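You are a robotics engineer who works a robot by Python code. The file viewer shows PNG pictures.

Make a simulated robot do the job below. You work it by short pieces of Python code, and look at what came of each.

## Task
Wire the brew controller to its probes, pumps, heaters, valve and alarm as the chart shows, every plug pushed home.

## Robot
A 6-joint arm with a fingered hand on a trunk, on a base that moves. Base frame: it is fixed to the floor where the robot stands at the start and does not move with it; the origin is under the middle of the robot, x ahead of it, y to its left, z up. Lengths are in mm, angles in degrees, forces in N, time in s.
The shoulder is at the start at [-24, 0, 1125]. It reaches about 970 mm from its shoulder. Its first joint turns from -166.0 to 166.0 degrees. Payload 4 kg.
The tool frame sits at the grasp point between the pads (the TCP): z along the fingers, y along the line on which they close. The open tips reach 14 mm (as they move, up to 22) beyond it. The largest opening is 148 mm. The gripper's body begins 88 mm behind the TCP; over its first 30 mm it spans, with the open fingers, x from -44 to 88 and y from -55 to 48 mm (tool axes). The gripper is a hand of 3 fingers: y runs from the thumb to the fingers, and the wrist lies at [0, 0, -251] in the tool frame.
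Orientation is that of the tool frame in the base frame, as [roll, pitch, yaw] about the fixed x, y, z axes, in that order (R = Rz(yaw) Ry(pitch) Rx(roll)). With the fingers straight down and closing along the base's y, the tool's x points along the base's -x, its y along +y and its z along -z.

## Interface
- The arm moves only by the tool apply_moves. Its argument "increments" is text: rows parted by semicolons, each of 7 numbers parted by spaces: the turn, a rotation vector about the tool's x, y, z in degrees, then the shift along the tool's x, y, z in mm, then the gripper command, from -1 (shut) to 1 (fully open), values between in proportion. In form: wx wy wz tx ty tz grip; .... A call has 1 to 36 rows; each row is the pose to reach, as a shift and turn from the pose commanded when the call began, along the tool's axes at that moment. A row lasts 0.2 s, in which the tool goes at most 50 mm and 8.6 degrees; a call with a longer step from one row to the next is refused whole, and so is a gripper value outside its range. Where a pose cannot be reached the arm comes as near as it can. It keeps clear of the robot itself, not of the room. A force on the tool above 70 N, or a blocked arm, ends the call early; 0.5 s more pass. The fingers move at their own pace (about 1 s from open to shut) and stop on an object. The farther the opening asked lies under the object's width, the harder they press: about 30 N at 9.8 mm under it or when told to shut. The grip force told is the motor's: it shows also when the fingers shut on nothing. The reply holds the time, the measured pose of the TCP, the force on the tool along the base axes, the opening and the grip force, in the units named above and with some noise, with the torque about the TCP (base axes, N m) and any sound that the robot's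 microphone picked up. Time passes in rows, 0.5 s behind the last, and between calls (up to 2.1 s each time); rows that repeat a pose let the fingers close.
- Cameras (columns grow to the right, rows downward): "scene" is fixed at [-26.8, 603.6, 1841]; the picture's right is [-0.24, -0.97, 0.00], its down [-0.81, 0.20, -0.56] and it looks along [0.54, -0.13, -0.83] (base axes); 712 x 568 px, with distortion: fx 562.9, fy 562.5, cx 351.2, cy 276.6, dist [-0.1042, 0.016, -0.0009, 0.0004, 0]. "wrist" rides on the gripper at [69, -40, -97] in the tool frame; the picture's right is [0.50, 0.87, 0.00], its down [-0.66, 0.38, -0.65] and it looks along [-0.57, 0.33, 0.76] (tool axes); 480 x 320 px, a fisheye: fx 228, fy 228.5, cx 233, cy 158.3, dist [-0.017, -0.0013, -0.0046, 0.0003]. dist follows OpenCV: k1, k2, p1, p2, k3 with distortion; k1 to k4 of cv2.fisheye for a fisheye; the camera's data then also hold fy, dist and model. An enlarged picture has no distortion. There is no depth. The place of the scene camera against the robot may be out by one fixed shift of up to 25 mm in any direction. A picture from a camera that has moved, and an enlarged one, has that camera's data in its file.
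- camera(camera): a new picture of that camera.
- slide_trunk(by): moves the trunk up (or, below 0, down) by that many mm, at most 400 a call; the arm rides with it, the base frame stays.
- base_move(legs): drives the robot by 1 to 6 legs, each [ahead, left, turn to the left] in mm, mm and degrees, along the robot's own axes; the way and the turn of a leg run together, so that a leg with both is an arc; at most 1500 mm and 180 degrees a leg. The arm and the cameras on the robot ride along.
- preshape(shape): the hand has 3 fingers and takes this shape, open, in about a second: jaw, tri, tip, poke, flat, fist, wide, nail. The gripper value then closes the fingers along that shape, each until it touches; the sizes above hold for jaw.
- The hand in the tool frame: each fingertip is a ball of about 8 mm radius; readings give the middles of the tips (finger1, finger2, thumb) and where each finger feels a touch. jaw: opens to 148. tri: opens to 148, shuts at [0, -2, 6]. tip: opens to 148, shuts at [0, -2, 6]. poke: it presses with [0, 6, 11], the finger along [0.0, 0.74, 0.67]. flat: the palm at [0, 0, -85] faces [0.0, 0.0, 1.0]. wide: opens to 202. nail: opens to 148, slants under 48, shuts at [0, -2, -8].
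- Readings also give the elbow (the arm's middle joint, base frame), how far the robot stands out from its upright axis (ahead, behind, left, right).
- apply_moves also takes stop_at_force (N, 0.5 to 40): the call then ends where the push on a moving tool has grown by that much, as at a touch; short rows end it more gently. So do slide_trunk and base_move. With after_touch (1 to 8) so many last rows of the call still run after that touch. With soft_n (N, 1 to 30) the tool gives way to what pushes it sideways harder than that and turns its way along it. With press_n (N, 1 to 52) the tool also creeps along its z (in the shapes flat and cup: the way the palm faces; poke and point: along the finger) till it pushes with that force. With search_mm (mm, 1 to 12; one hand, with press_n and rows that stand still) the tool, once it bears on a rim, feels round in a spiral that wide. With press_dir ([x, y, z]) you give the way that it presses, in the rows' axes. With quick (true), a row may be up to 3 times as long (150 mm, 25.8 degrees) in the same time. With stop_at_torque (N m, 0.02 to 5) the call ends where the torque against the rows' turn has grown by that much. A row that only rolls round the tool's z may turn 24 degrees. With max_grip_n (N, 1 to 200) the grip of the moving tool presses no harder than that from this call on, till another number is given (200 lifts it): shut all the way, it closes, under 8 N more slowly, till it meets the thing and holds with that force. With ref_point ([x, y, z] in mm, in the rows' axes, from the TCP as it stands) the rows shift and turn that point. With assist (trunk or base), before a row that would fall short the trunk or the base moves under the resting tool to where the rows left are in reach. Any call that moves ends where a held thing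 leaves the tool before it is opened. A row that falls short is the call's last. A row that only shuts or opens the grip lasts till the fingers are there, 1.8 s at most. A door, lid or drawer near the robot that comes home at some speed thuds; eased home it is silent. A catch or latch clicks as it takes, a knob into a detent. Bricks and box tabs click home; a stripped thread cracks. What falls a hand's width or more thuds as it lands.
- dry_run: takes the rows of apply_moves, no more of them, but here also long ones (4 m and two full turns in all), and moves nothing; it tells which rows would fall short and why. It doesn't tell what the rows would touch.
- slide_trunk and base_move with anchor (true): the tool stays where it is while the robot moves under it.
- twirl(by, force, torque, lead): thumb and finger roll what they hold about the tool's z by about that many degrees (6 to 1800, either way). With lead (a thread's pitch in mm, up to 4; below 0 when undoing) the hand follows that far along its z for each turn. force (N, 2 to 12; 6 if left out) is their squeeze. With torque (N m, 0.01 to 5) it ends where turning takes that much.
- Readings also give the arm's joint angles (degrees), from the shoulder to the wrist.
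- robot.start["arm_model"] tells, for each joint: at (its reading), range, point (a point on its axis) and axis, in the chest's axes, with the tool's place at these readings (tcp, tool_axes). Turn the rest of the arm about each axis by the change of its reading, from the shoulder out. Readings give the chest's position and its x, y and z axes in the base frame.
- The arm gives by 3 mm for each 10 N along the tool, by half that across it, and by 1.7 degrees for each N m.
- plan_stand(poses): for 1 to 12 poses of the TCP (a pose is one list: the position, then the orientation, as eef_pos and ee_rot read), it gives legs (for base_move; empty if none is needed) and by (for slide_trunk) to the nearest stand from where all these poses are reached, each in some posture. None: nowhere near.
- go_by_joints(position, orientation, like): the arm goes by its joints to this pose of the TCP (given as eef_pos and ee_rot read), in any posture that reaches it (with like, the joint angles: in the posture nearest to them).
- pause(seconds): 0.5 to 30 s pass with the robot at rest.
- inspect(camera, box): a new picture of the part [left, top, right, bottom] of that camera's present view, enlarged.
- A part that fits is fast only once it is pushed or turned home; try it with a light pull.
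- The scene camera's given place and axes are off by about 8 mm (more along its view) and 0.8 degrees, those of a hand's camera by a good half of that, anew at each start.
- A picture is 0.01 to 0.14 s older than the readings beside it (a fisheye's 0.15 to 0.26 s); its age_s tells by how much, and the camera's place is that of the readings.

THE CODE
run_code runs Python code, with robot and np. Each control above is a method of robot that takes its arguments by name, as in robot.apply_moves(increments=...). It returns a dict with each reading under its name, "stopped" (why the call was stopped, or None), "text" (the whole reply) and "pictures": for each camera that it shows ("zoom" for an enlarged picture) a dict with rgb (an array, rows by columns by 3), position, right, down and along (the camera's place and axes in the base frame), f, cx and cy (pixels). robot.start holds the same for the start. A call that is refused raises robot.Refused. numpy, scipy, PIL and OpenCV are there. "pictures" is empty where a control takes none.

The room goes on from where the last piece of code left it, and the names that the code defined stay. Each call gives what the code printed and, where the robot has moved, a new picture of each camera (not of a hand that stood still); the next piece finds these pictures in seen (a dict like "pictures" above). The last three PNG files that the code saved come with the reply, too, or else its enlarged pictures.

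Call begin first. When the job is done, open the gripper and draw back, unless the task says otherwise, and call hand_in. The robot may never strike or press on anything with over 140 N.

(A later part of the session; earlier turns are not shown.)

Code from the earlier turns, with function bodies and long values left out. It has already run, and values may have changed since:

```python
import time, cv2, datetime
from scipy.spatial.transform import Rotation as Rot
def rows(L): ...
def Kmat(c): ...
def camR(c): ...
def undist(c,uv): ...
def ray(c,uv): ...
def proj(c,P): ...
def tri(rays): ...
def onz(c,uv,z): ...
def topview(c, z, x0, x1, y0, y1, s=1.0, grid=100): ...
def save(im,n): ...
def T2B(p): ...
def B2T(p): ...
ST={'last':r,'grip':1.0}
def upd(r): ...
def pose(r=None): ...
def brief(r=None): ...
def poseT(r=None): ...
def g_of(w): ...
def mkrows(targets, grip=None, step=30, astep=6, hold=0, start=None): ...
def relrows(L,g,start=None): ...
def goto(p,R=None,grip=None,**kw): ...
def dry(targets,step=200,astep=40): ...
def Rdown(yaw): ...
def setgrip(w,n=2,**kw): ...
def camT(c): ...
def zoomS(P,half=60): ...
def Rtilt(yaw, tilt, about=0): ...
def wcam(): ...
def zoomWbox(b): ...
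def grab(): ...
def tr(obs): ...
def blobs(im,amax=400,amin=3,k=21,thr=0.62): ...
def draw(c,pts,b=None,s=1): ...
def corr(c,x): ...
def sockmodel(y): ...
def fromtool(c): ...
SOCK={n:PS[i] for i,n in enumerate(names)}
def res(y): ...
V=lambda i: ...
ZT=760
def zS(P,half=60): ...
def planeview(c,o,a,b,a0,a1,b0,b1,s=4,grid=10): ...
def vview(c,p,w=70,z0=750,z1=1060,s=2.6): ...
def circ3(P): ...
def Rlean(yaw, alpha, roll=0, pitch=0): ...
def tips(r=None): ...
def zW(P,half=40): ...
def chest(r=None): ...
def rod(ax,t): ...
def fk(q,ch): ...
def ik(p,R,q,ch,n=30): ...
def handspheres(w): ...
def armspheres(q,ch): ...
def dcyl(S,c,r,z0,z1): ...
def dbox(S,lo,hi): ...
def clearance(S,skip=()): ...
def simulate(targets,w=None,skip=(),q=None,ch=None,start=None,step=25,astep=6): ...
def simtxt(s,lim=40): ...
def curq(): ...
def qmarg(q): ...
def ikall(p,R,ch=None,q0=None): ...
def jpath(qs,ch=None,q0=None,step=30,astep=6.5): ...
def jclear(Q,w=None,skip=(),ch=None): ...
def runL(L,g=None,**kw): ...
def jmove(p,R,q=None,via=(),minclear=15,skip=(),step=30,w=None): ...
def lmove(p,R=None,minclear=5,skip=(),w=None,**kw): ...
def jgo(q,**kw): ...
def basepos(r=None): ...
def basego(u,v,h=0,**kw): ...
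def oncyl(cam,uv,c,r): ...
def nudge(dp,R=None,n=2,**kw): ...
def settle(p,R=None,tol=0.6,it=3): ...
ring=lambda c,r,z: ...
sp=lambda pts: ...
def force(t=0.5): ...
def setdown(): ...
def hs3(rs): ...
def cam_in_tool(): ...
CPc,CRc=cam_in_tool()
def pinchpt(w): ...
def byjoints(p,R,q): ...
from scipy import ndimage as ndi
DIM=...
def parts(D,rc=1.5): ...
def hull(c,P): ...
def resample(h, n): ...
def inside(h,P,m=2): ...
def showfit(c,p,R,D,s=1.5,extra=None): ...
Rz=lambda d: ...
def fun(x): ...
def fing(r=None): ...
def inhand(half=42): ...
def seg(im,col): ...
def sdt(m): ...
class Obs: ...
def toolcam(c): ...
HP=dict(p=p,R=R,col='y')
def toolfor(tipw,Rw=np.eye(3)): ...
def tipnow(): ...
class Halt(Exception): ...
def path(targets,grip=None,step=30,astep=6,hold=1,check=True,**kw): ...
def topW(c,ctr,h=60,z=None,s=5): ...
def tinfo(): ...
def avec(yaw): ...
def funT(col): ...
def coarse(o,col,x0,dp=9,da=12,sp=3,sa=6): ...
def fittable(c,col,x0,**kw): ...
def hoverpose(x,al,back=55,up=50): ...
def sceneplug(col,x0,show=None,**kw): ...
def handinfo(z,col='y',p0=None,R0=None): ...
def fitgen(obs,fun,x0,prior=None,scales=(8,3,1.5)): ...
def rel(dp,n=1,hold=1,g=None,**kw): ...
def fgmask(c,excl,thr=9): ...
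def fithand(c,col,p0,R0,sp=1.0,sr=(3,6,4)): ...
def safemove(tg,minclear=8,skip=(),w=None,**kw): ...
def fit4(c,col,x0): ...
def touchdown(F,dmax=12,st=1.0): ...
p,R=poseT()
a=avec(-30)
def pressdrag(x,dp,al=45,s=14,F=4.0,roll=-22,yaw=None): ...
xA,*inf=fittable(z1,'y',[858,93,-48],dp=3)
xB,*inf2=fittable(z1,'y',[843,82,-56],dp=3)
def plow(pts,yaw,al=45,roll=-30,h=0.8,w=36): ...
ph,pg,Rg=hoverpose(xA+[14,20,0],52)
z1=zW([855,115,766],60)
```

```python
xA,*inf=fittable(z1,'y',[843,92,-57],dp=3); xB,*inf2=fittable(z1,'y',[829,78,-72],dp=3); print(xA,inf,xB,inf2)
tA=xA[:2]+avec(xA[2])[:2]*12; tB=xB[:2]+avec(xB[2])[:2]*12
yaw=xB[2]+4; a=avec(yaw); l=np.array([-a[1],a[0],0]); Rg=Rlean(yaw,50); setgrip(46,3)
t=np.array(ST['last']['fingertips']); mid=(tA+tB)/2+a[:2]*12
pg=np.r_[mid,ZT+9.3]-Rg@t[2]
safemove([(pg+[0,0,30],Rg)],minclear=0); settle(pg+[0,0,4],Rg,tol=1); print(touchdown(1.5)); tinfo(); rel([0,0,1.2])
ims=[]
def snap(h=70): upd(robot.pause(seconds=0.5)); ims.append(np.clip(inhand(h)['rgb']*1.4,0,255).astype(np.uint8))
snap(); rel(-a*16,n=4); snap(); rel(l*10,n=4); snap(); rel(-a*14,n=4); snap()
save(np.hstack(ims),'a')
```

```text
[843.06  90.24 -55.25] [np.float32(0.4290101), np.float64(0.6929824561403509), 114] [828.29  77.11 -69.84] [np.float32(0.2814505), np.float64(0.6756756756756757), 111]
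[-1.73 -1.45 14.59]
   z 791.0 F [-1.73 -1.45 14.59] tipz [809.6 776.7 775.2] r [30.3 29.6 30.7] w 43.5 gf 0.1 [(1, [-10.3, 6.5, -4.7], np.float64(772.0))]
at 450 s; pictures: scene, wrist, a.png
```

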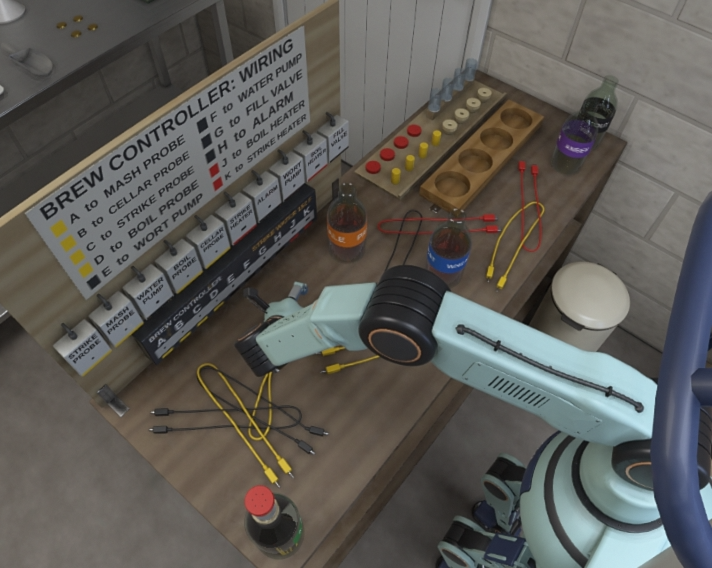

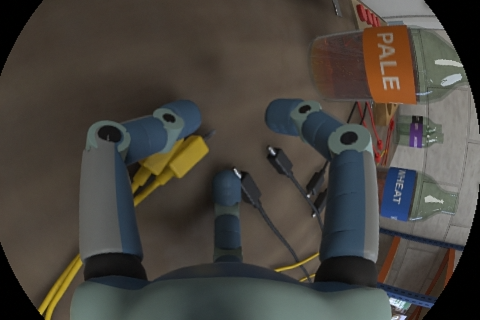

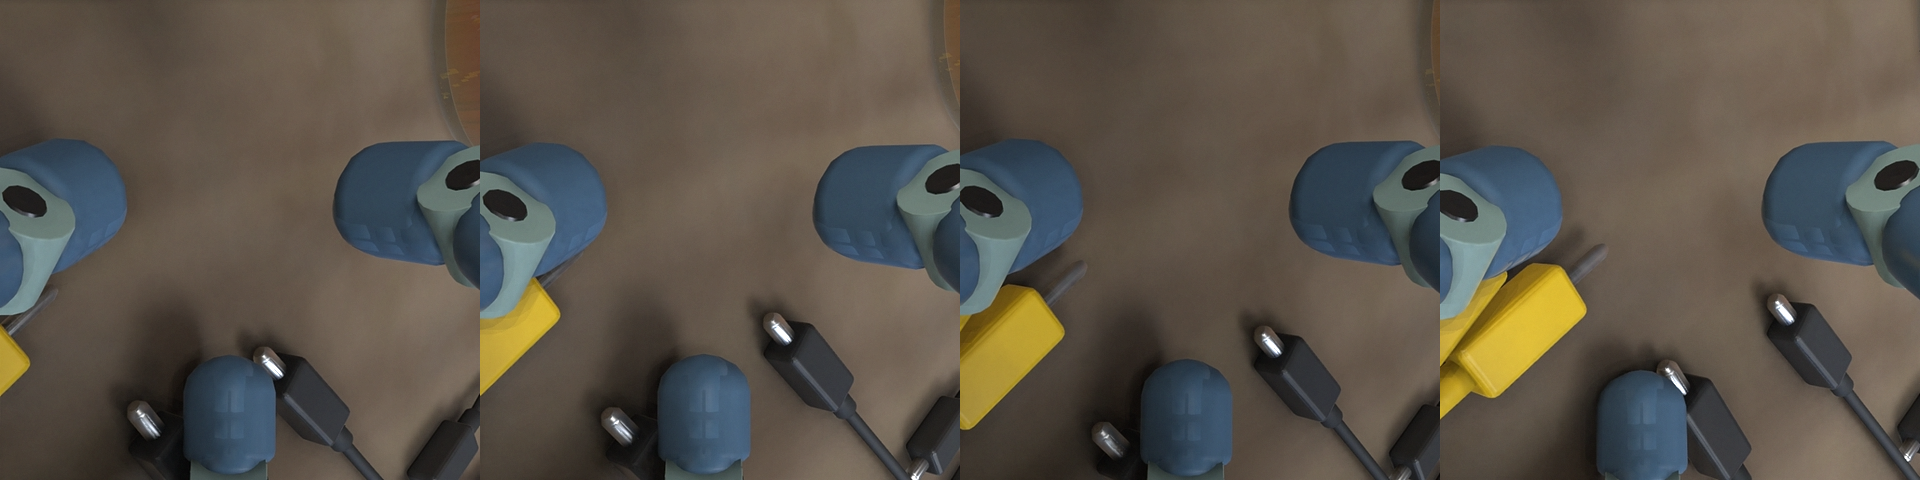

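```python
def settle(p,R=None,tol=0.6,it=3,fmax=2.5):
    for _ in range(it):
        pp,RR=poseT(); R=RR if R is None else R
        if np.linalg.norm(pp-p)<tol and np.degrees(Rot.from_matrix(RR.T@R).magnitude())<0.5: break
        r=path([(np.array(p,float),R)],hold=2,check=False)
        f=B2T(r.get('mean force',r['ft_force']))
        if np.linalg.norm(f-ST.get('f0',0))>fmax and fmax: raise Halt('unexpected force %s'%f)
rel([0,0,35],n=4); setgrip(70)
ph,pg,Rg=hoverpose(np.array([845,90,-50.]),52); safemove([(ph+[0,0,15],Rg)]); force()
z1=zW([825,80,766],70); save(topW(z1,[820,70],h=75,s=4.5),'a')
```

```text
at 453 s; pictures: scene, wrist, a.png
```

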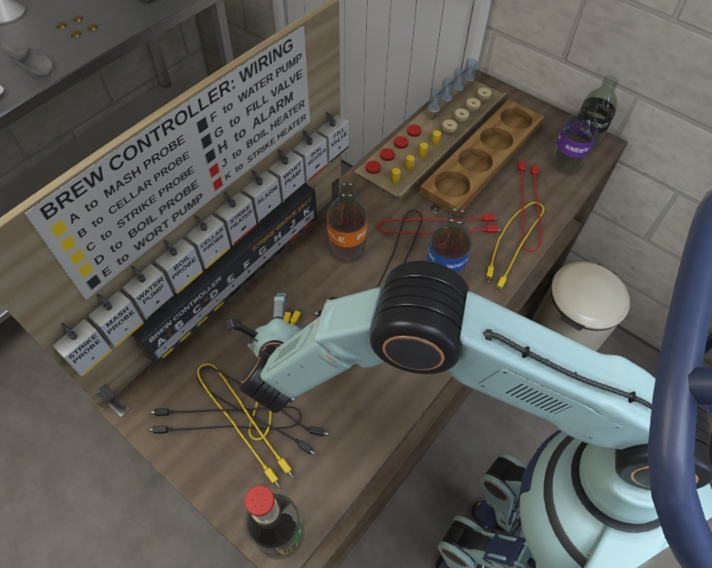

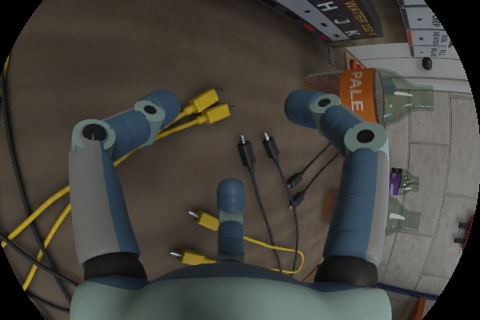

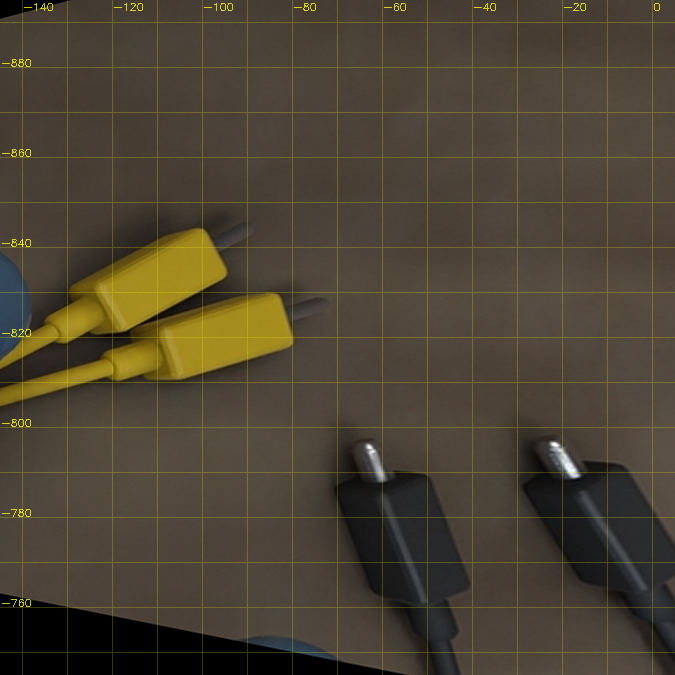

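```python
xA,*inf=fittable(z1,'y',[841,94,-62],dp=3); xB,*inf2=fittable(z1,'y',[825,78,-75],dp=3); print(xA,inf,xB,inf2)
al=46; yaw=xA[2]; a=avec(yaw); l=np.array([-a[1],a[0],0]); Rg=Rlean(yaw,al); setgrip(32,3)
t=np.array(ST['last']['fingertips']); fa=np.r_[xA[:2],ZT+9.3]
wp=[fa+a*22-l*12,fa+a*8-l*12,fa+a*4-l*22,fa-a*20-l*21]
pg=wp[0]-Rg@t[1]
safemove([(pg+[0,0,30],Rg)],minclear=0); settle(pg+[0,0,4],Rg,tol=1); print(touchdown(1.5)); tinfo(); rel([0,0,1.2])
ims=[]; snap()
for w0,w1 in zip(wp[:-1],wp[1:]): rel(w1-w0,n=5); snap()
save(np.hstack(ims),'a'); tinfo()
```

```text
[839.68  95.93 -61.62] [np.float32(0.588502), np.float64(0.8849557522123894), 113] [824.46  80.18 -73.29] [np.float32(0.49985638), np.float64(0.9279279279279279), 111]
Traceback (most recent call last):
  File "code70", line 7, in <module>
    safemove([(pg+[0,0,30],Rg)],minclear=0); settle(pg+[0,0,4],Rg,tol=1); print(touchdown(1.5)); tinfo(); rel([0,0,1.2])
                                             ~~~~~~^^^^^^^^^^^^^^^^^^^^^
  File "code69", line 8, in settle
    if np.linalg.norm(f-ST.get('f0',0))>fmax and fmax: raise Halt('unexpected force %s'%f)
                                                       ^^^^^^^^^^^^^^^^^^^^^^^^^^^^^^^^^^^
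Halt: unexpected force [-0.51  0.3   4.82]
at 458 s; pictures: scene, wrist
```

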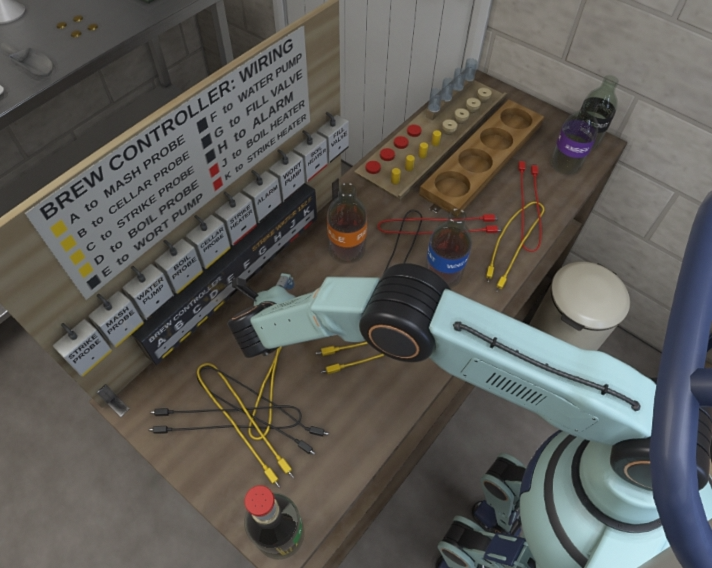

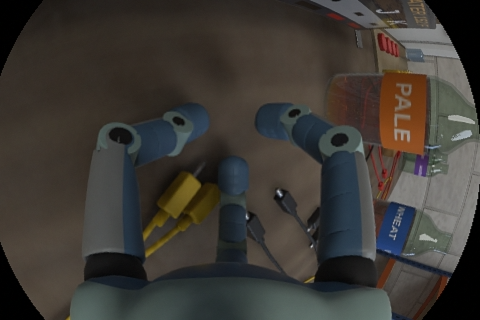

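```python
tinfo(); rel([0,0,8],n=2); rel(a*18+l*2,n=3)
print(touchdown(1.5,dmax=20,st=1.5)); tinfo(); rel([0,0,1.5])
ims=[]; snap(); cur=tips()[1]; print(cur,wp)
for w1 in wp[1:]:
    d=w1-cur; d[2]=0; rel(d,n=6); cur=w1; snap(); print(B2T(ST['last']['mean force']))
save(np.hstack(ims),'a'); tinfo()
```

```text
z 787.5 F [-0.51  0.3   4.82] tipz [801.3 776.  774.3] r [23.9 22.2 23.9] w 31.5 gf 0.0 [(1, [-20.9, 8.9, -4.8], np.float64(771.2))]
[ 0.6  -0.25  1.96]
   z 781.7 F [ 0.6  -0.25  1.96] tipz [795.5 768.6 769.4] r [23.9 24.8 23.7] w 32.4 gf 0.1 [(2, [-0.4, -3.2, -9.1], np.float64(760.3))]
[846.64  56.15 769.14] [array([839.58,  70.87, 769.3 ]), array([832.93,  83.19, 769.3 ]), array([822.23,  81.95, 769.3 ]), array([811.7 , 103.54, 769.3 ])]
[ 0.66 -1.34  3.3 ]
[-0.06 -0.29  0.77]
[ 0.19 -0.9   2.66]
   z 783.6 F [ 0.19 -0.9   2.66] tipz [797.5 770.5 770.7] r [23.9 23.8 24.1] w 31.5 gf 0.0 [(1, [-7.5, 8.3, -4.6], np.float64(765.9)), (2, [-1.7, 20.3, 1.1], np.float64(771.8))]
at 477 s; pictures: scene, wrist, a.png
```

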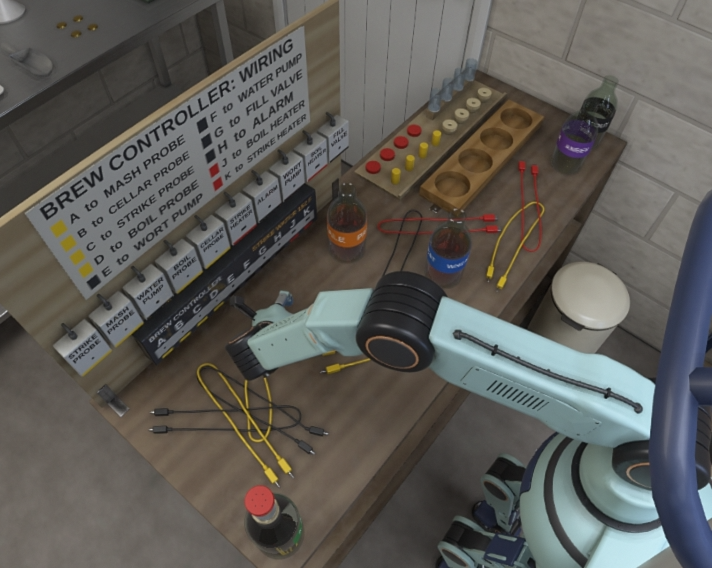

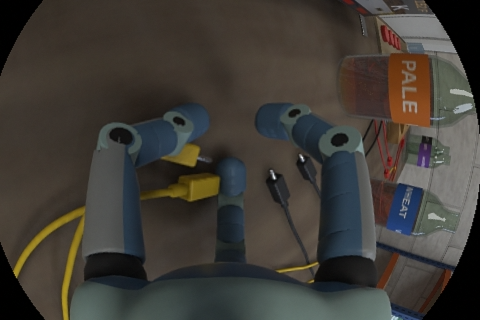

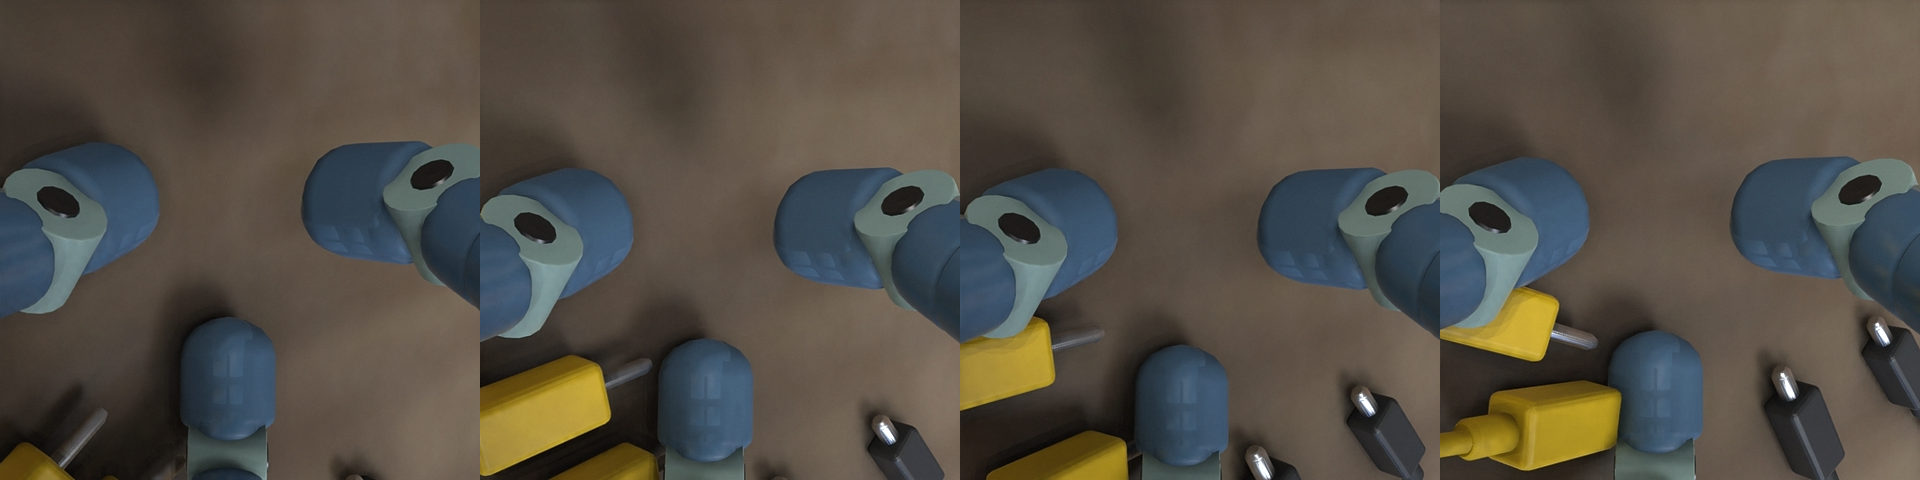

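```python
rel([0,0,60],n=4); p,R=poseT()
safemove([(np.array([760,60,950.]),Rlean(-30,52)),(np.array([720,-60,1080.]),Rlean(0,52))]); brief()
def overview(u0=470,u1=990,v0=-330,v1=515,name='top',s=1.9):
    # mosaic of enlarged scene pictures, rectified to the table
    H=int((u1-u0)*s);W=int((v1-v0)*s); out=np.zeros((H,W,3),np.uint8); best=np.full((H,W),-1e9)
    X,Y=np.meshgrid(u1-np.arange(H)/s,v1-np.arange(W)/s,indexing='ij'); P=np.c_[X.ravel(),Y.ravel(),np.full(X.size,ZT+6)]
    nv=max(1,int(np.ceil((v1-v0)/430)))
    for uu in (u0+(u1-u0)*.27,u0+(u1-u0)*.75):
        for k in range(nv):
            z=zS([uu,v0+(v1-v0)*(k+.5)/nv,ZT],150); uv=proj(z,P).reshape(H,W,2).astype(np.float32); h,w=z['rgb'].shape[:2]
            sc=np.minimum(np.minimum(uv[...,0],w-1-uv[...,0]),np.minimum(uv[...,1],h-1-uv[...,1])); m=(sc>best)&(sc>0)
            out[m]=cv2.remap(np.ascontiguousarray(z['rgb']),uv[...,0],uv[...,1],cv2.INTER_CUBIC)[m]; best[m]=sc[m]
    out=np.clip(out*1.35,0,255).astype(np.uint8); ov=out.copy()
    for x in range(int(np.ceil(u0/50)*50),int(u1),50):
        y=int((u1-x)*s); cv2.line(ov,(0,y),(W,y),(0,255,255),1); cv2.putText(out,str(x),(2,y-2),0,0.45,(0,255,255),1)
    for y in range(int(np.ceil(v0/50)*50),int(v1),50):
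        x=int((v1-y)*s); cv2.line(ov,(x,0),(x,H),(0,255,255),1); cv2.putText(out,str(y),(x+2,12),0,0.45,(0,255,255),1)
    save(cv2.addWeighted(out,0.85,ov,0.15,0),name)
overview(v0=-130,u0=560,s=1.8)
```

```text
t 481.0 T-pos [ 721.81  -59.14 1078.8 ] F [-0.42 -0.06  0.6 ] w 31.7 gf 0.0 stop None J [20.3, 7.7, 0.0, 125.9, -57.1, -20.5, 104.6]
at 481 s; pictures: scene, wrist, top.png
```

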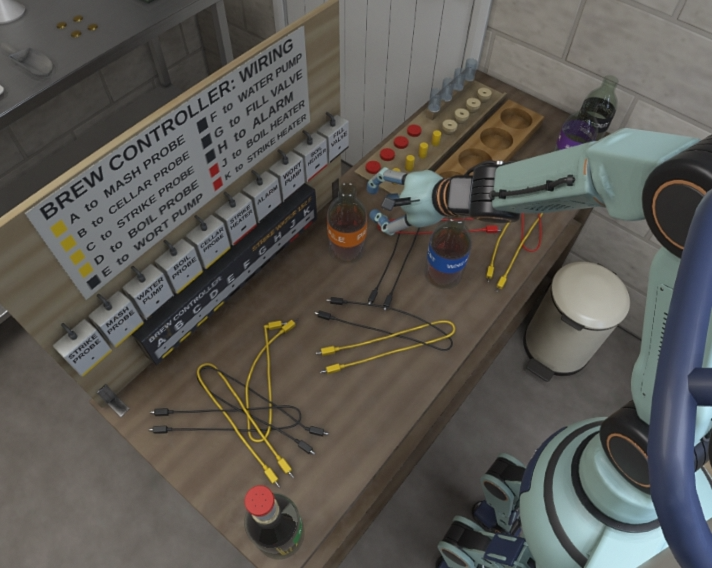

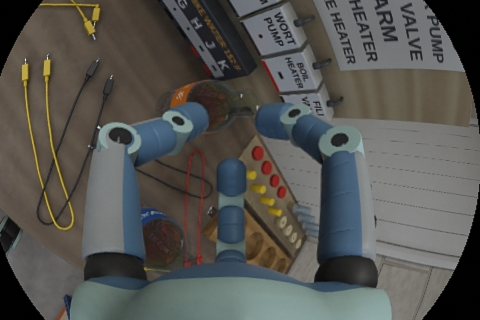

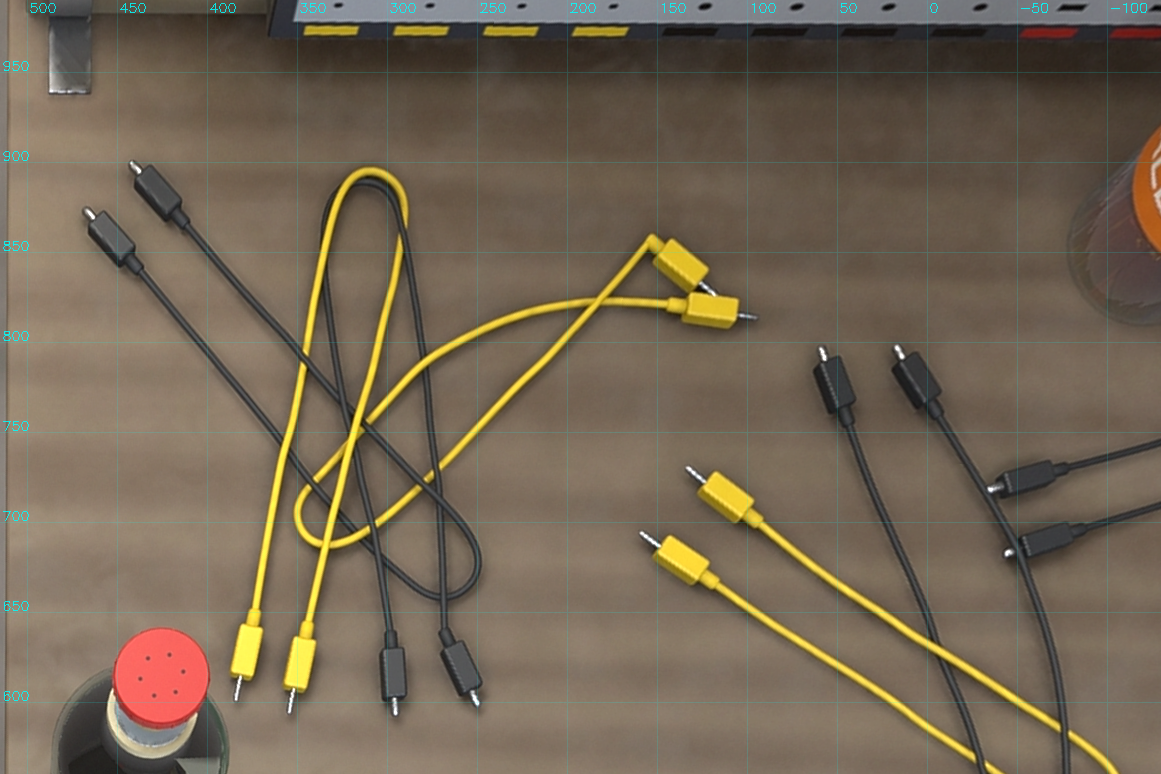

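```python
def posture(p,R,sign=None,q=None,minclear=25):
    # change to the IK solution with the wanted wrist sign, by joints
    p=np.array(p,float); sols=ikall(p,R)
    if sign is not None: sols=[s for s in sols if np.sign(s[5])==sign]
    if q is None:
        if not sols: raise Halt('no ik')
        q=sols[0]
    c=jclear(jpath([q])); bad={k:round(float(v)) for k,v in c.items() if v<minclear}
    if bad: raise Halt('too close %s'%bad)
    r=byjoints(p,R,q)
    if r['stopped']: raise Halt(r['stopped'])
    return r
def lookplug(col,x0,half=45,**kw):
    force(); z=zW(np.r_[x0[:2],ZT+6]-avec(x0[2])*14,half); x,med,fr,n=fittable(z,col,x0,**kw); print('wrist fit',x,round(float(med),2),round(fr,2),n)
    return x,fr,showfit(z,*funT(col)(x),s=1)
def grasp(col,x,al,s=22,rev=False,pre=6,cap=10,dyaw=0):
    W=DIM[col]['W']; w0=25+(W-13)/0.866; a=avec(x[2]); Rg=Rlean(x[2]+dyaw+(180 if rev else 0),al); setgrip(w0,3,max_grip_n=cap)
    pg=np.r_[x[:2],ZT+9.3]-a*s-Rg@pinchpt(w0)
    safemove([(pg+[0,0,25],Rg)],minclear=0); settle(pg+[0,0,14],Rg)
    r=rel([0,0,-10],n=5,hold=3); f=B2T(r['mean force'])
    if f[2]>2: tinfo(); raise Halt('early contact')
    touchdown(pre,dmax=14,st=1.3); tinfo()
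    if tips()[1:,2].mean()>ZT+12.3: raise Halt('too high')
    sa=np.sin(np.radians(al))
    for dw,dz in ((-4,-0.9*sa),(-8,-0.9*sa)):
        for k in range(2):
            try: rel([0,0,dz if k==0 else 0],g=g_of(w0+dw),hold=3); break
            except Halt as e: print('note:',e)
    try: rel([0,0,-0.5*sa],g=-1,hold=4)
    except Halt as e: print('note:',e); setgrip(0,3)
    tinfo()
xA=sceneplug('y',[833,123,-128],show='s')
Rg=Rlean(xA[2]+180,10); setgrip(70)
posture([760,60,1020],Rg,sign=1); brief()
p=np.r_[xA[:2],ZT]-avec(xA[2])*14; ph=p-Rg@(CPc+CRc[:,2]*190)
safemove([(ph,Rg)]); xA,fr,im=lookplug('y',xA,dp=6); save(im,'a')
```

```text
scene fit [ 833.05  126.28 -129.43] 0.58 0.95 123
t 484.4 T-pos [ 759.1    60.95 1020.3 ] F [ 0.06  0.08 -0.4 ] w 69.1 gf 0.0 stop None J [4.4, 28.4, 0.0, 83.9, 10.8, 55.0, -0.6]
wrist fit [ 834.61  127.17 -129.56] 0.63 0.96 124
at 487 s; pictures: scene, wrist, s.png, a.png
```

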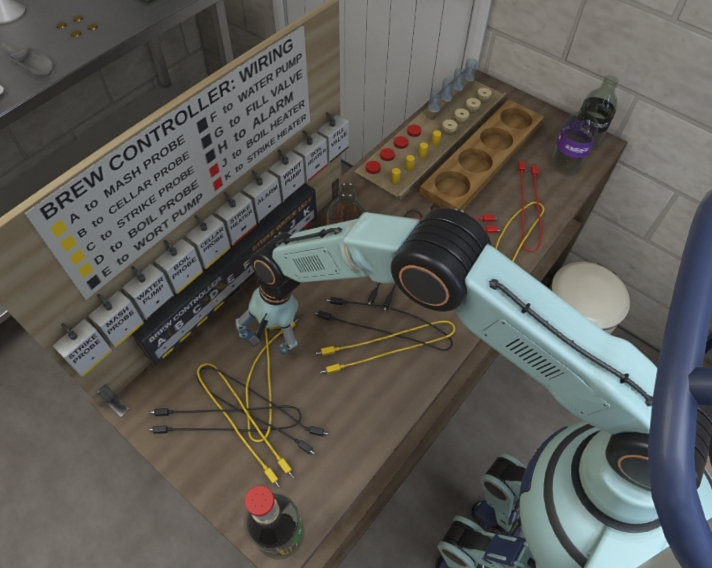

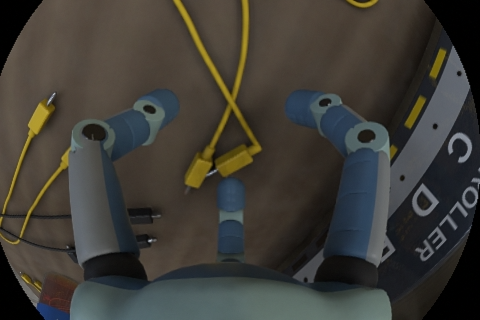

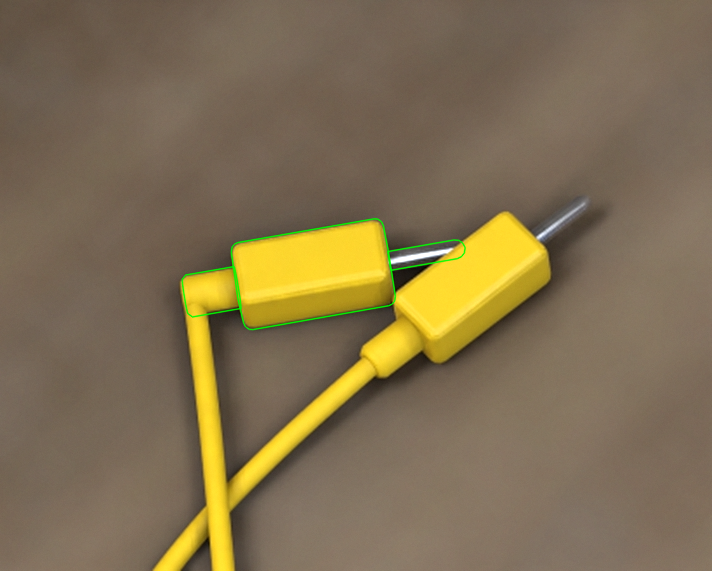

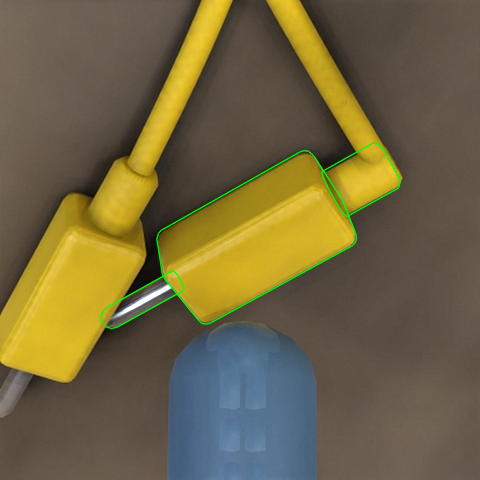

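```python
grasp('y',xA,10,s=20,rev=True,pre=3,cap=5)
rel([0,0,22],n=4,hold=2); tinfo(); ims=[]; snap(55)
p,R=poseT(); pin=R@pinchpt(16)
Rn=Rz(105)@R; pn=np.array([835,218,p[2]+pin[2]])-Rn@pinchpt(16)
safemove([(pn,Rn)],step=12,astep=5); snap(55)
touchdown(1.5,dmax=30,st=2.5); setgrip(27,3); rel([0,0,35],n=4); snap(70); save(np.hstack(ims),'a')
```

```text
z 776.8 F [-0.13  0.01  6.15] tipz [774.4 769.7 768.9] r [20.8 20.7 19.8] w 25.7 gf 0.1 [(1, [-4.0, 1.0, -10.3], np.float64(759.4)), (2, [-2.2, -3.0, -10.1], np.float64(758.8))]
   z 776.8 F [-1.16  0.1   3.96] tipz [774.8 771.9 770.6] r [11.5 14.1 14.8] w 17.8 gf 5.2 [(0, [-1.7, -2.1, -5.1], np.float64(769.7)), (1, [-3.7, 3.7, -0.3], np.float64(771.6)), (2, [2.3, -3.7, -4.1], np.float64(766.5))]
   z 795.1 F [-0.18 -0.39 -0.01] tipz [793.3 788.5 788.9] r [13.  15.3 14.8] w 18.6 gf 3.4 [(1, [-4.2, 5.3, 0.1], np.float64(788.6)), (2, [5.0, -3.8, 0.3], np.float64(789.2))]
at 521 s; pictures: scene, wrist, a.png
```

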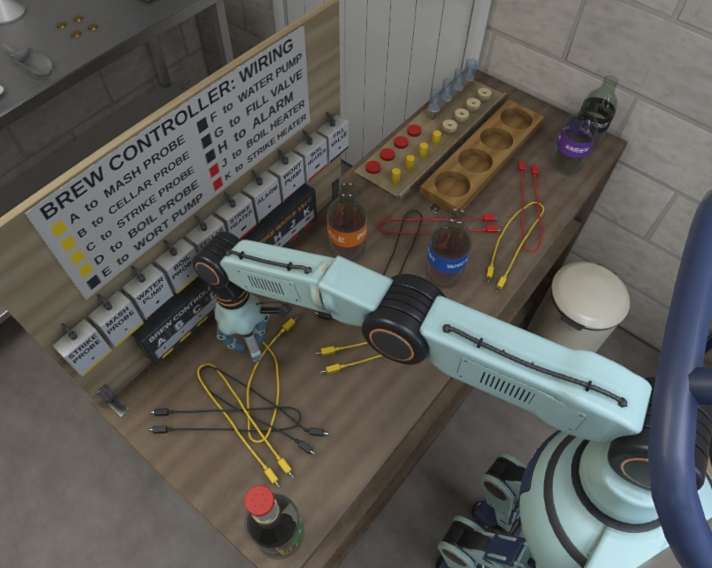

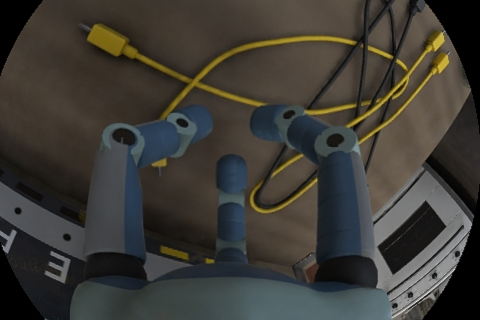

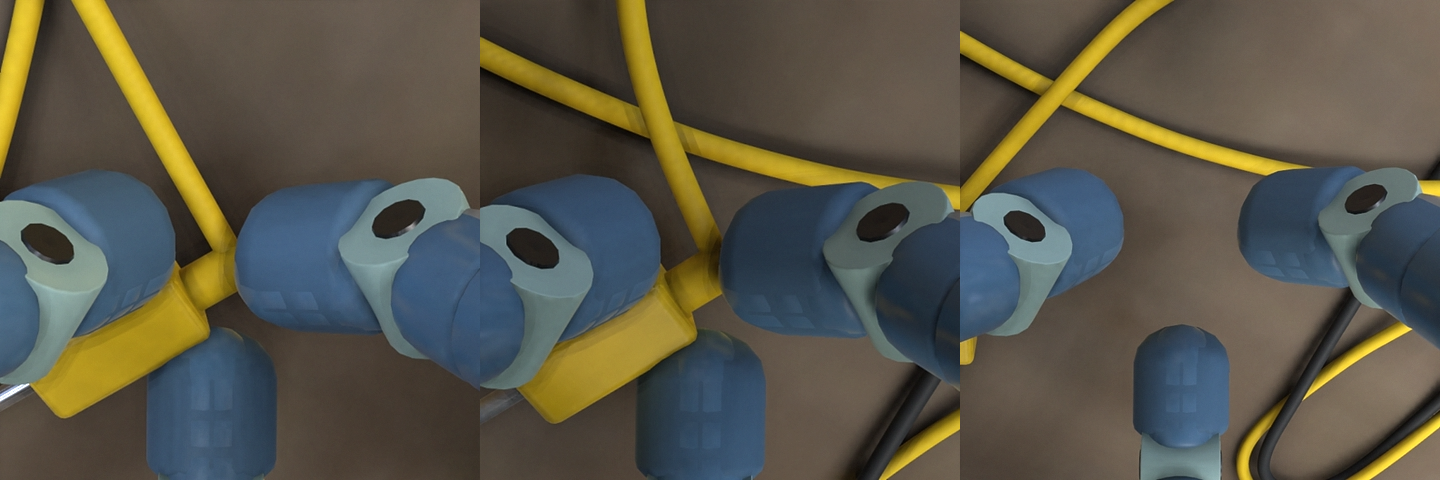

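```python
def okpath(s,minclear=8): return min(s['clear'].values())>=minclear and s['err']<3 and s['jump']<=22 and s['marg']>=5
def travel(p,R,sign=None,up=(0,60,130),then=None,skip=(),step=30):
    p=np.array(p,float); p0,R0=poseT()
    def good(s):
        if not okpath(s) or (sign is not None and np.sign(s['q'][5])!=sign): return False
        if then is not None:
            s2=simulate(then,q=s['q'],start=(p,R),w=25,skip=skip); return s2['err']<3 and s2['marg']>=3 and s2['jump']<22
        return True
    for h in up:
        z=max(p0[2],p[2])+h
        tg=[(p,R)] if h==0 else [(np.r_[min(p0[0],870),p0[1],z],R0),(np.r_[min(p[0],850),p[1],z],R),(p,R)]
        if good(simulate(tg,skip=skip)): return path(tg,step=step)
    # by joints through high points
    sols=[s for s in ikall(p,R) if (sign is None or np.sign(s[5])==sign) and qmarg(s)>5]
    for q in sols:
        if then is not None:
            s2=simulate(then,q=q,start=(p,R),w=25,skip=skip)
            if not(s2['err']<3 and s2['marg']>=3 and s2['jump']<22): continue
        for z in (1000,1060,1120):
            for um in (800,740,680):
                pa=np.r_[min(p0[0],um),p0[1],max(z,p0[2])]; pb=np.r_[min(p[0],um),p[1],max(z,p[2])]
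                ta=[(np.r_[min(p0[0],870),p0[1],p0[2]+min(60,pa[2]-p0[2])],R0),(pa,R0)]
                sa=simulate(ta,skip=skip); sb=simulate([(pb,R)],q=q,start=(p,R),skip=skip)
                if min(sa['clear'].values())<min(0,min(jclear([curq()],skip=skip).values())-1) or sa['err']>3 or sa['jump']>22 or not okpath(sb): continue
                if min(jclear(jpath([sb['q']],q0=sa['q']),skip=skip).values())<35: continue
                path(ta); r=byjoints(pb,R,sb['q'])
                if r['stopped']: raise Halt(r['stopped'])
                return safemove([(p,R)],skip=skip)
    raise Halt('no way found; sols %s'%[s.round(0) for s in ikall(p,R)])
setgrip(70); upd(robot.pause(seconds=0.5)); z1=zW([845,215,766],60); save(topW(z1,[845,215]),'a')
```

```text
at 522 s; pictures: scene, wrist, a.png
```

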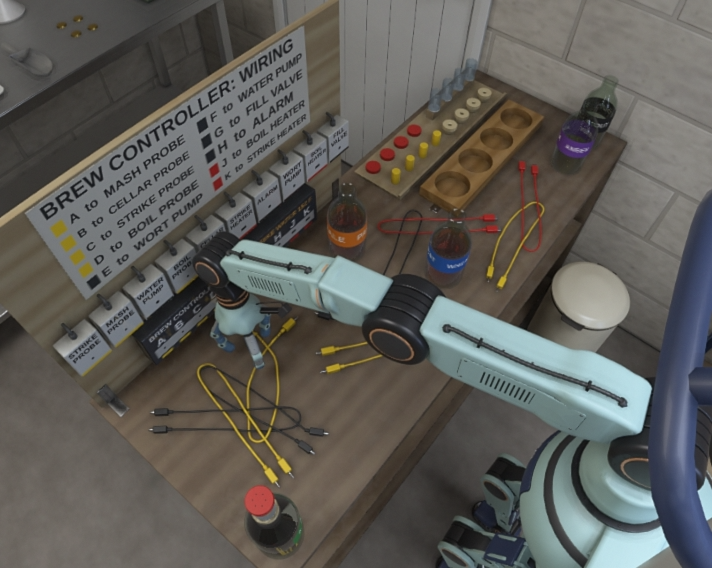

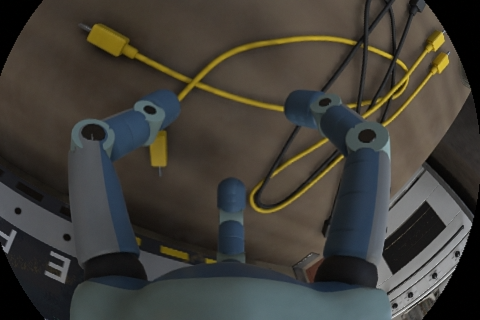

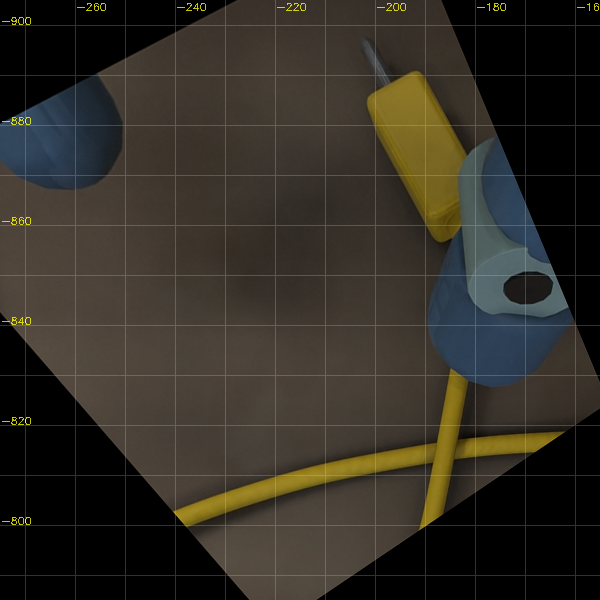

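```python
def pick(col,x0,al=52,sign=None,cap=12,s=22,dp=6,dyaw=0):
    ph,pg,Rg=hoverpose(np.array(x0,float)+[0,0,dyaw],al); setgrip(70); travel(ph,Rg,sign=sign,then=[(pg,Rg)])
    x,fr,im=lookplug(col,x0,dp=dp); ST['im_table']=im; ST['x']=x
    if fr<0.7: save(im,'a'); raise Halt('poor fit')
    grasp(col,x,al,s=s,cap=cap,dyaw=dyaw)
    rel([0,0,40],n=6,hold=2); tinfo()
    Rl=Rlean(dyaw,al); HP.update(col=col,R=Rl.T,p=pinchpt(12+(DIM[col]['W']-13)/0.866)+Rl.T@np.array([s-1.5,-1,-3.7])); HP['p0'],HP['R0']=HP['p'],HP['R']
    return refit()
def refit(half=42):
    force(); z=inhand(half); p,R,inf,o=fithand(z,HP['col'],HP['p0'],HP['R0']); HP.update(p=p,R=R,z=z,o=o); t=np.array(ST['last']['fingertips'])
    print('hand fit',inf[0].round(1),round(float(inf[1]),2),round(inf[2],2),inf[3],'fingers',((t-p)@R).round(1).tolist())
    return showfit(toolcam(z),p,R,DIM[HP['col']],s=1)
im=pick('y',[888,196,28.],sign=-1); brief(); save(np.hstack([ST['im_table'],im]),'a')
```

```text
wrist fit [889.85 196.74  28.3 ] 0.4 0.99 118
   z 779.6 F [-0.74  0.99  6.26] tipz [791.8 767.6 768.1] r [20.  20.2 20.1] w 24.7 gf 0.1 [(2, [5.0, 1.5, -9.5], np.float64(758.6))]
   z 777.5 F [-0.31  0.41  2.84] tipz [780.1 769.9 769.6] r [ 3.2 13.7 13.2] w 15.8 gf 11.9 [(0, [5.4, 0.4, -7.3], np.float64(772.8)), (1, [-2.6, 4.9, 0.0], np.float64(769.9)), (2, [3.6, -4.1, -2.0], np.float64(767.6))]
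   z 816.6 F [0.14 0.05 0.14] tipz [821.3 808.  807.6] r [ 8.2 14.2 15.1] w 15.7 gf 5.7 [(1, [-2.9, 5.3, 0.7], np.float64(808.7)), (2, [3.0, -4.6, -0.2], np.float64(807.5))]
hand fit [ 1.  -0.9 -0.6 -1.8  0.4 -1.8] 1.13 0.77 52 fingers [[-14.8, 1.5, 18.3], [-21.8, -10.6, 4.5], [-23.7, 14.6, 5.0]]
t 549.6 T-pos [872.54 187.9  816.5 ] F [ 0.04 -0.05 -0.04] w 15.7 gf 5.4 stop None J [-2.7, 54.8, 0.0, 91.6, -42.5, -29.8, 81.5]
at 550 s; pictures: scene, wrist, a.png
```

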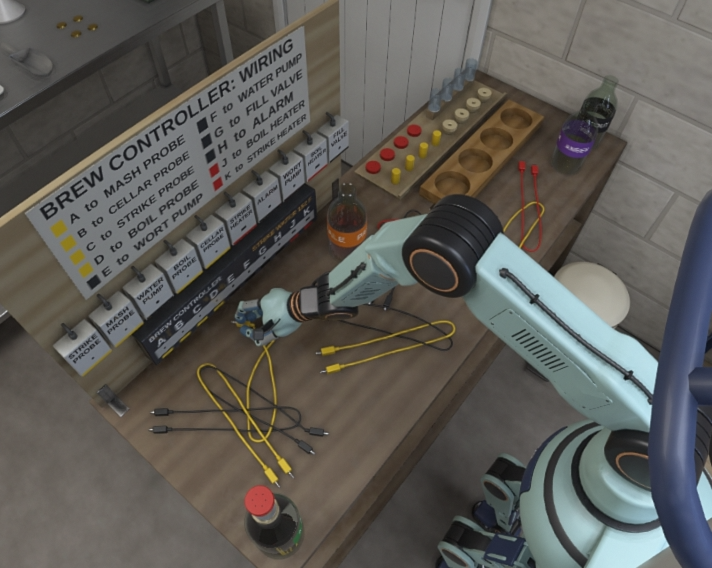

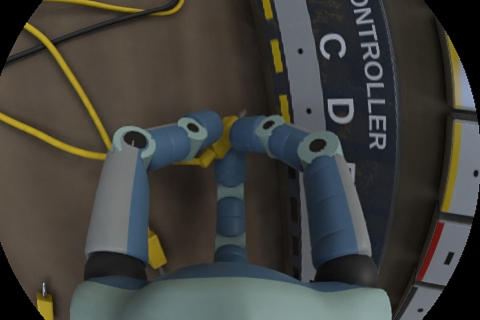

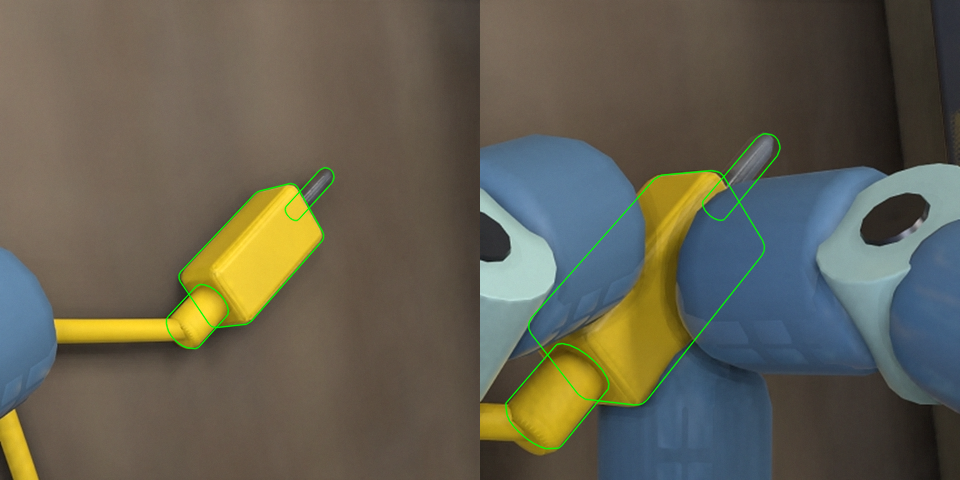

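```python
def findhole(z,P,name):
    uv=proj(z,P); sc=z['f']/((P-z['position'])@z['along'])   # px per mm
    rect=name in ('J','K','STRIKE HEATER','BOIL HEATER')
    s=8; h=14
    im=planeview(z,P,np.array([0,-1.,0]),np.array([0,0,-1.]),-h,h,-h,h,s,0)
    g=cv2.GaussianBlur(im.astype(np.float32).mean(2),(0,0),1.0); bg=np.percentile(g,75)
    m=ndi.binary_opening(g<0.55*bg,iterations=2); lab,n=ndi.label(m); best=None
    want=(13*5.2 if rect else np.pi*(2.05**2 if name in 'ABCD' or 'PROBE' in name else 3.0**2))
    for i in range(1,n+1):
        yy,xx=np.nonzero(lab==i); A=len(xx)/s/s
        if xx.min()==0 or yy.min()==0 or xx.max()==m.shape[1]-1 or yy.max()==m.shape[0]-1 or not 0.55*want<A<1.6*want: continue
        c=np.array([xx.mean(),yy.mean()])/s-h; sz=np.array([np.ptp(xx)+1,np.ptp(yy)+1])/s
        if A<0.62*sz[0]*sz[1]: continue
        if best is None or np.linalg.norm(c)<np.linalg.norm(best[0]): best=(c,A,sz)
    if best is None: return None
    c,A,sz=best; return P+np.array([0,-c[0],-c[1]]),sz
def viewsock(name,U,half=36):
    force(); S=SOCK[name].copy(); S[0]=U; z=zW((tipnow()+S)/2,half); p,R=poseT()
    # camera placed by the tool reading, so that plug and hole share one frame
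    z['position']=p+R@CPc; z['right'],z['down'],z['along']=(R@CRc).T
    h=findhole(z,S+ST.get('off',0),name)
    im=showfit(z,p+R@HP['p'],R@HP['R'],DIM[HP['col']],s=1.25,extra=None if h is None else [h[0]])
    if h is not None: print('hole',h[0],'size',h[1],'tip',tipnow(),'tip-hole',tipnow()-h[0])
    else: print('no hole found')
    return (None if h is None else h[0]),im,z
name='C'; S=SOCK[name].copy()
pp,Rt=toolfor(S-[10,0,0]); p0,R0=poseT()
safemove([(pp-[30,0,0],Rt),(pp,Rt)],step=15); settle(pp,Rt); brief(); tinfo()
H,im,z=viewsock(name,949); save(im,'a')
```

```text
t 553.6 T-pos [901.86 244.73 842.7 ] F [ 0.12 -0.11  0.3 ] w 15.7 gf 5.4 stop None J [-16.8, 54.7, 0.0, 85.9, 32.8, -23.1, 37.9]
   z 842.7 F [ 0.12 -0.11  0.3 ] tipz [847.5 833.2 835.5] r [ 8.2 15.4 13.5] w 15.7 gf 5.4 [(1, [0.4, 6.4, 0.4], np.float64(833.7)), (2, [-0.1, -5.6, -1.3], np.float64(834.2))]
hole [949.   241.15 828.25] size [4.62 4.5 ] tip [937.92 243.23 829.16] tip-hole [-11.08   2.08   0.91]
at 554 s; pictures: scene, wrist, a.png
```

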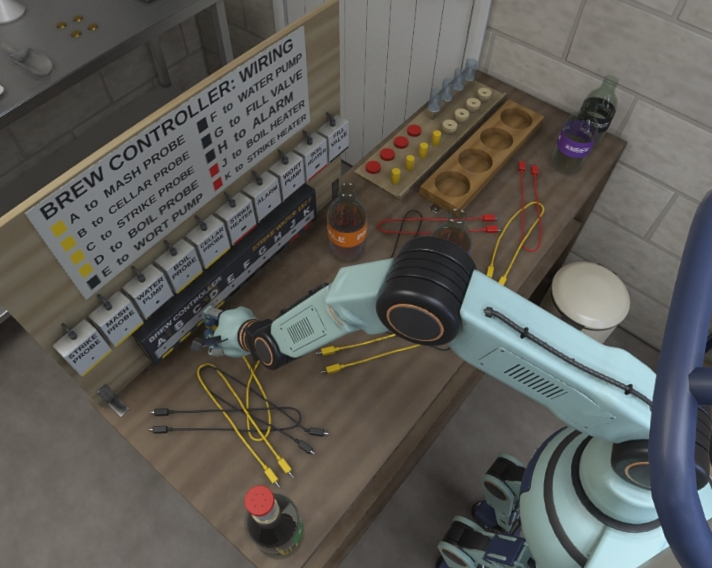

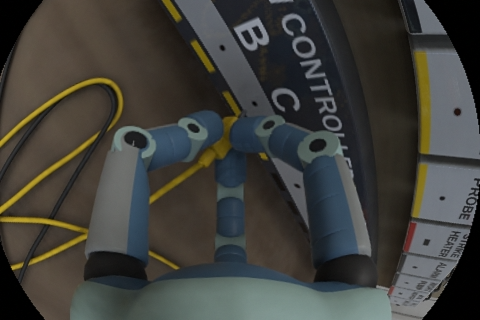

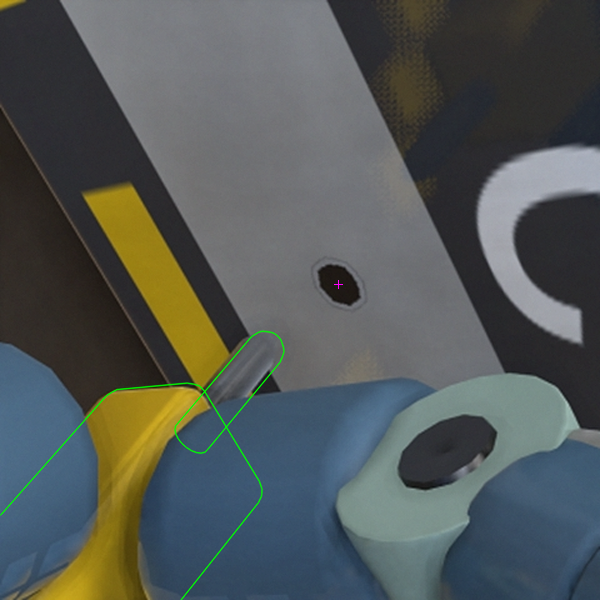

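```python
ims=[]; U=949
for gap in (6,3.5):
    d=H-tipnow(); d[0]-=gap; print('move',d); rel(d,n=2,hold=2); H2,im,z=viewsock(name,U); ims.append(im[100:500,100:500]); H=H2 if H2 is not None else H
for i in range(5):
    d=H-tipnow() if i==0 else np.zeros(3); d[0]=1.5; rel(d,hold=3); f=B2T(ST['last']['mean force']); print(tipnow(),f)
    if f[0]<-1.5: break
H2,im,z=viewsock(name,U); ims.append(im[100:500,100:500]); save(np.hstack(ims),'a')
```

```text
move [ 5.08 -2.08 -0.91]
hole [949.   241.45 829.28] size [4.5  4.38] tip [944.94 240.41 827.46] tip-hole [-4.06 -1.04 -1.82]
move [0.56 1.04 1.82]
hole [949.   241.18 827.32] size [4.62 4.5 ] tip [943.87 241.97 828.46] tip-hole [-5.13  0.8   1.14]
[945.28 241.03 828.76] [-0.15 -0.23 -0.39]
[945.22 241.38 828.56] [-0.3  -0.07 -0.47]
[949.7  241.06 828.16] [ 0.14  0.16 -0.06]
[950.18 240.2  829.86] [ 0.28  0.01 -0.05]
[951.36 240.93 827.56] [-0.16 -0.    0.16]
no hole found
at 562 s; pictures: scene, wrist, a.png
```

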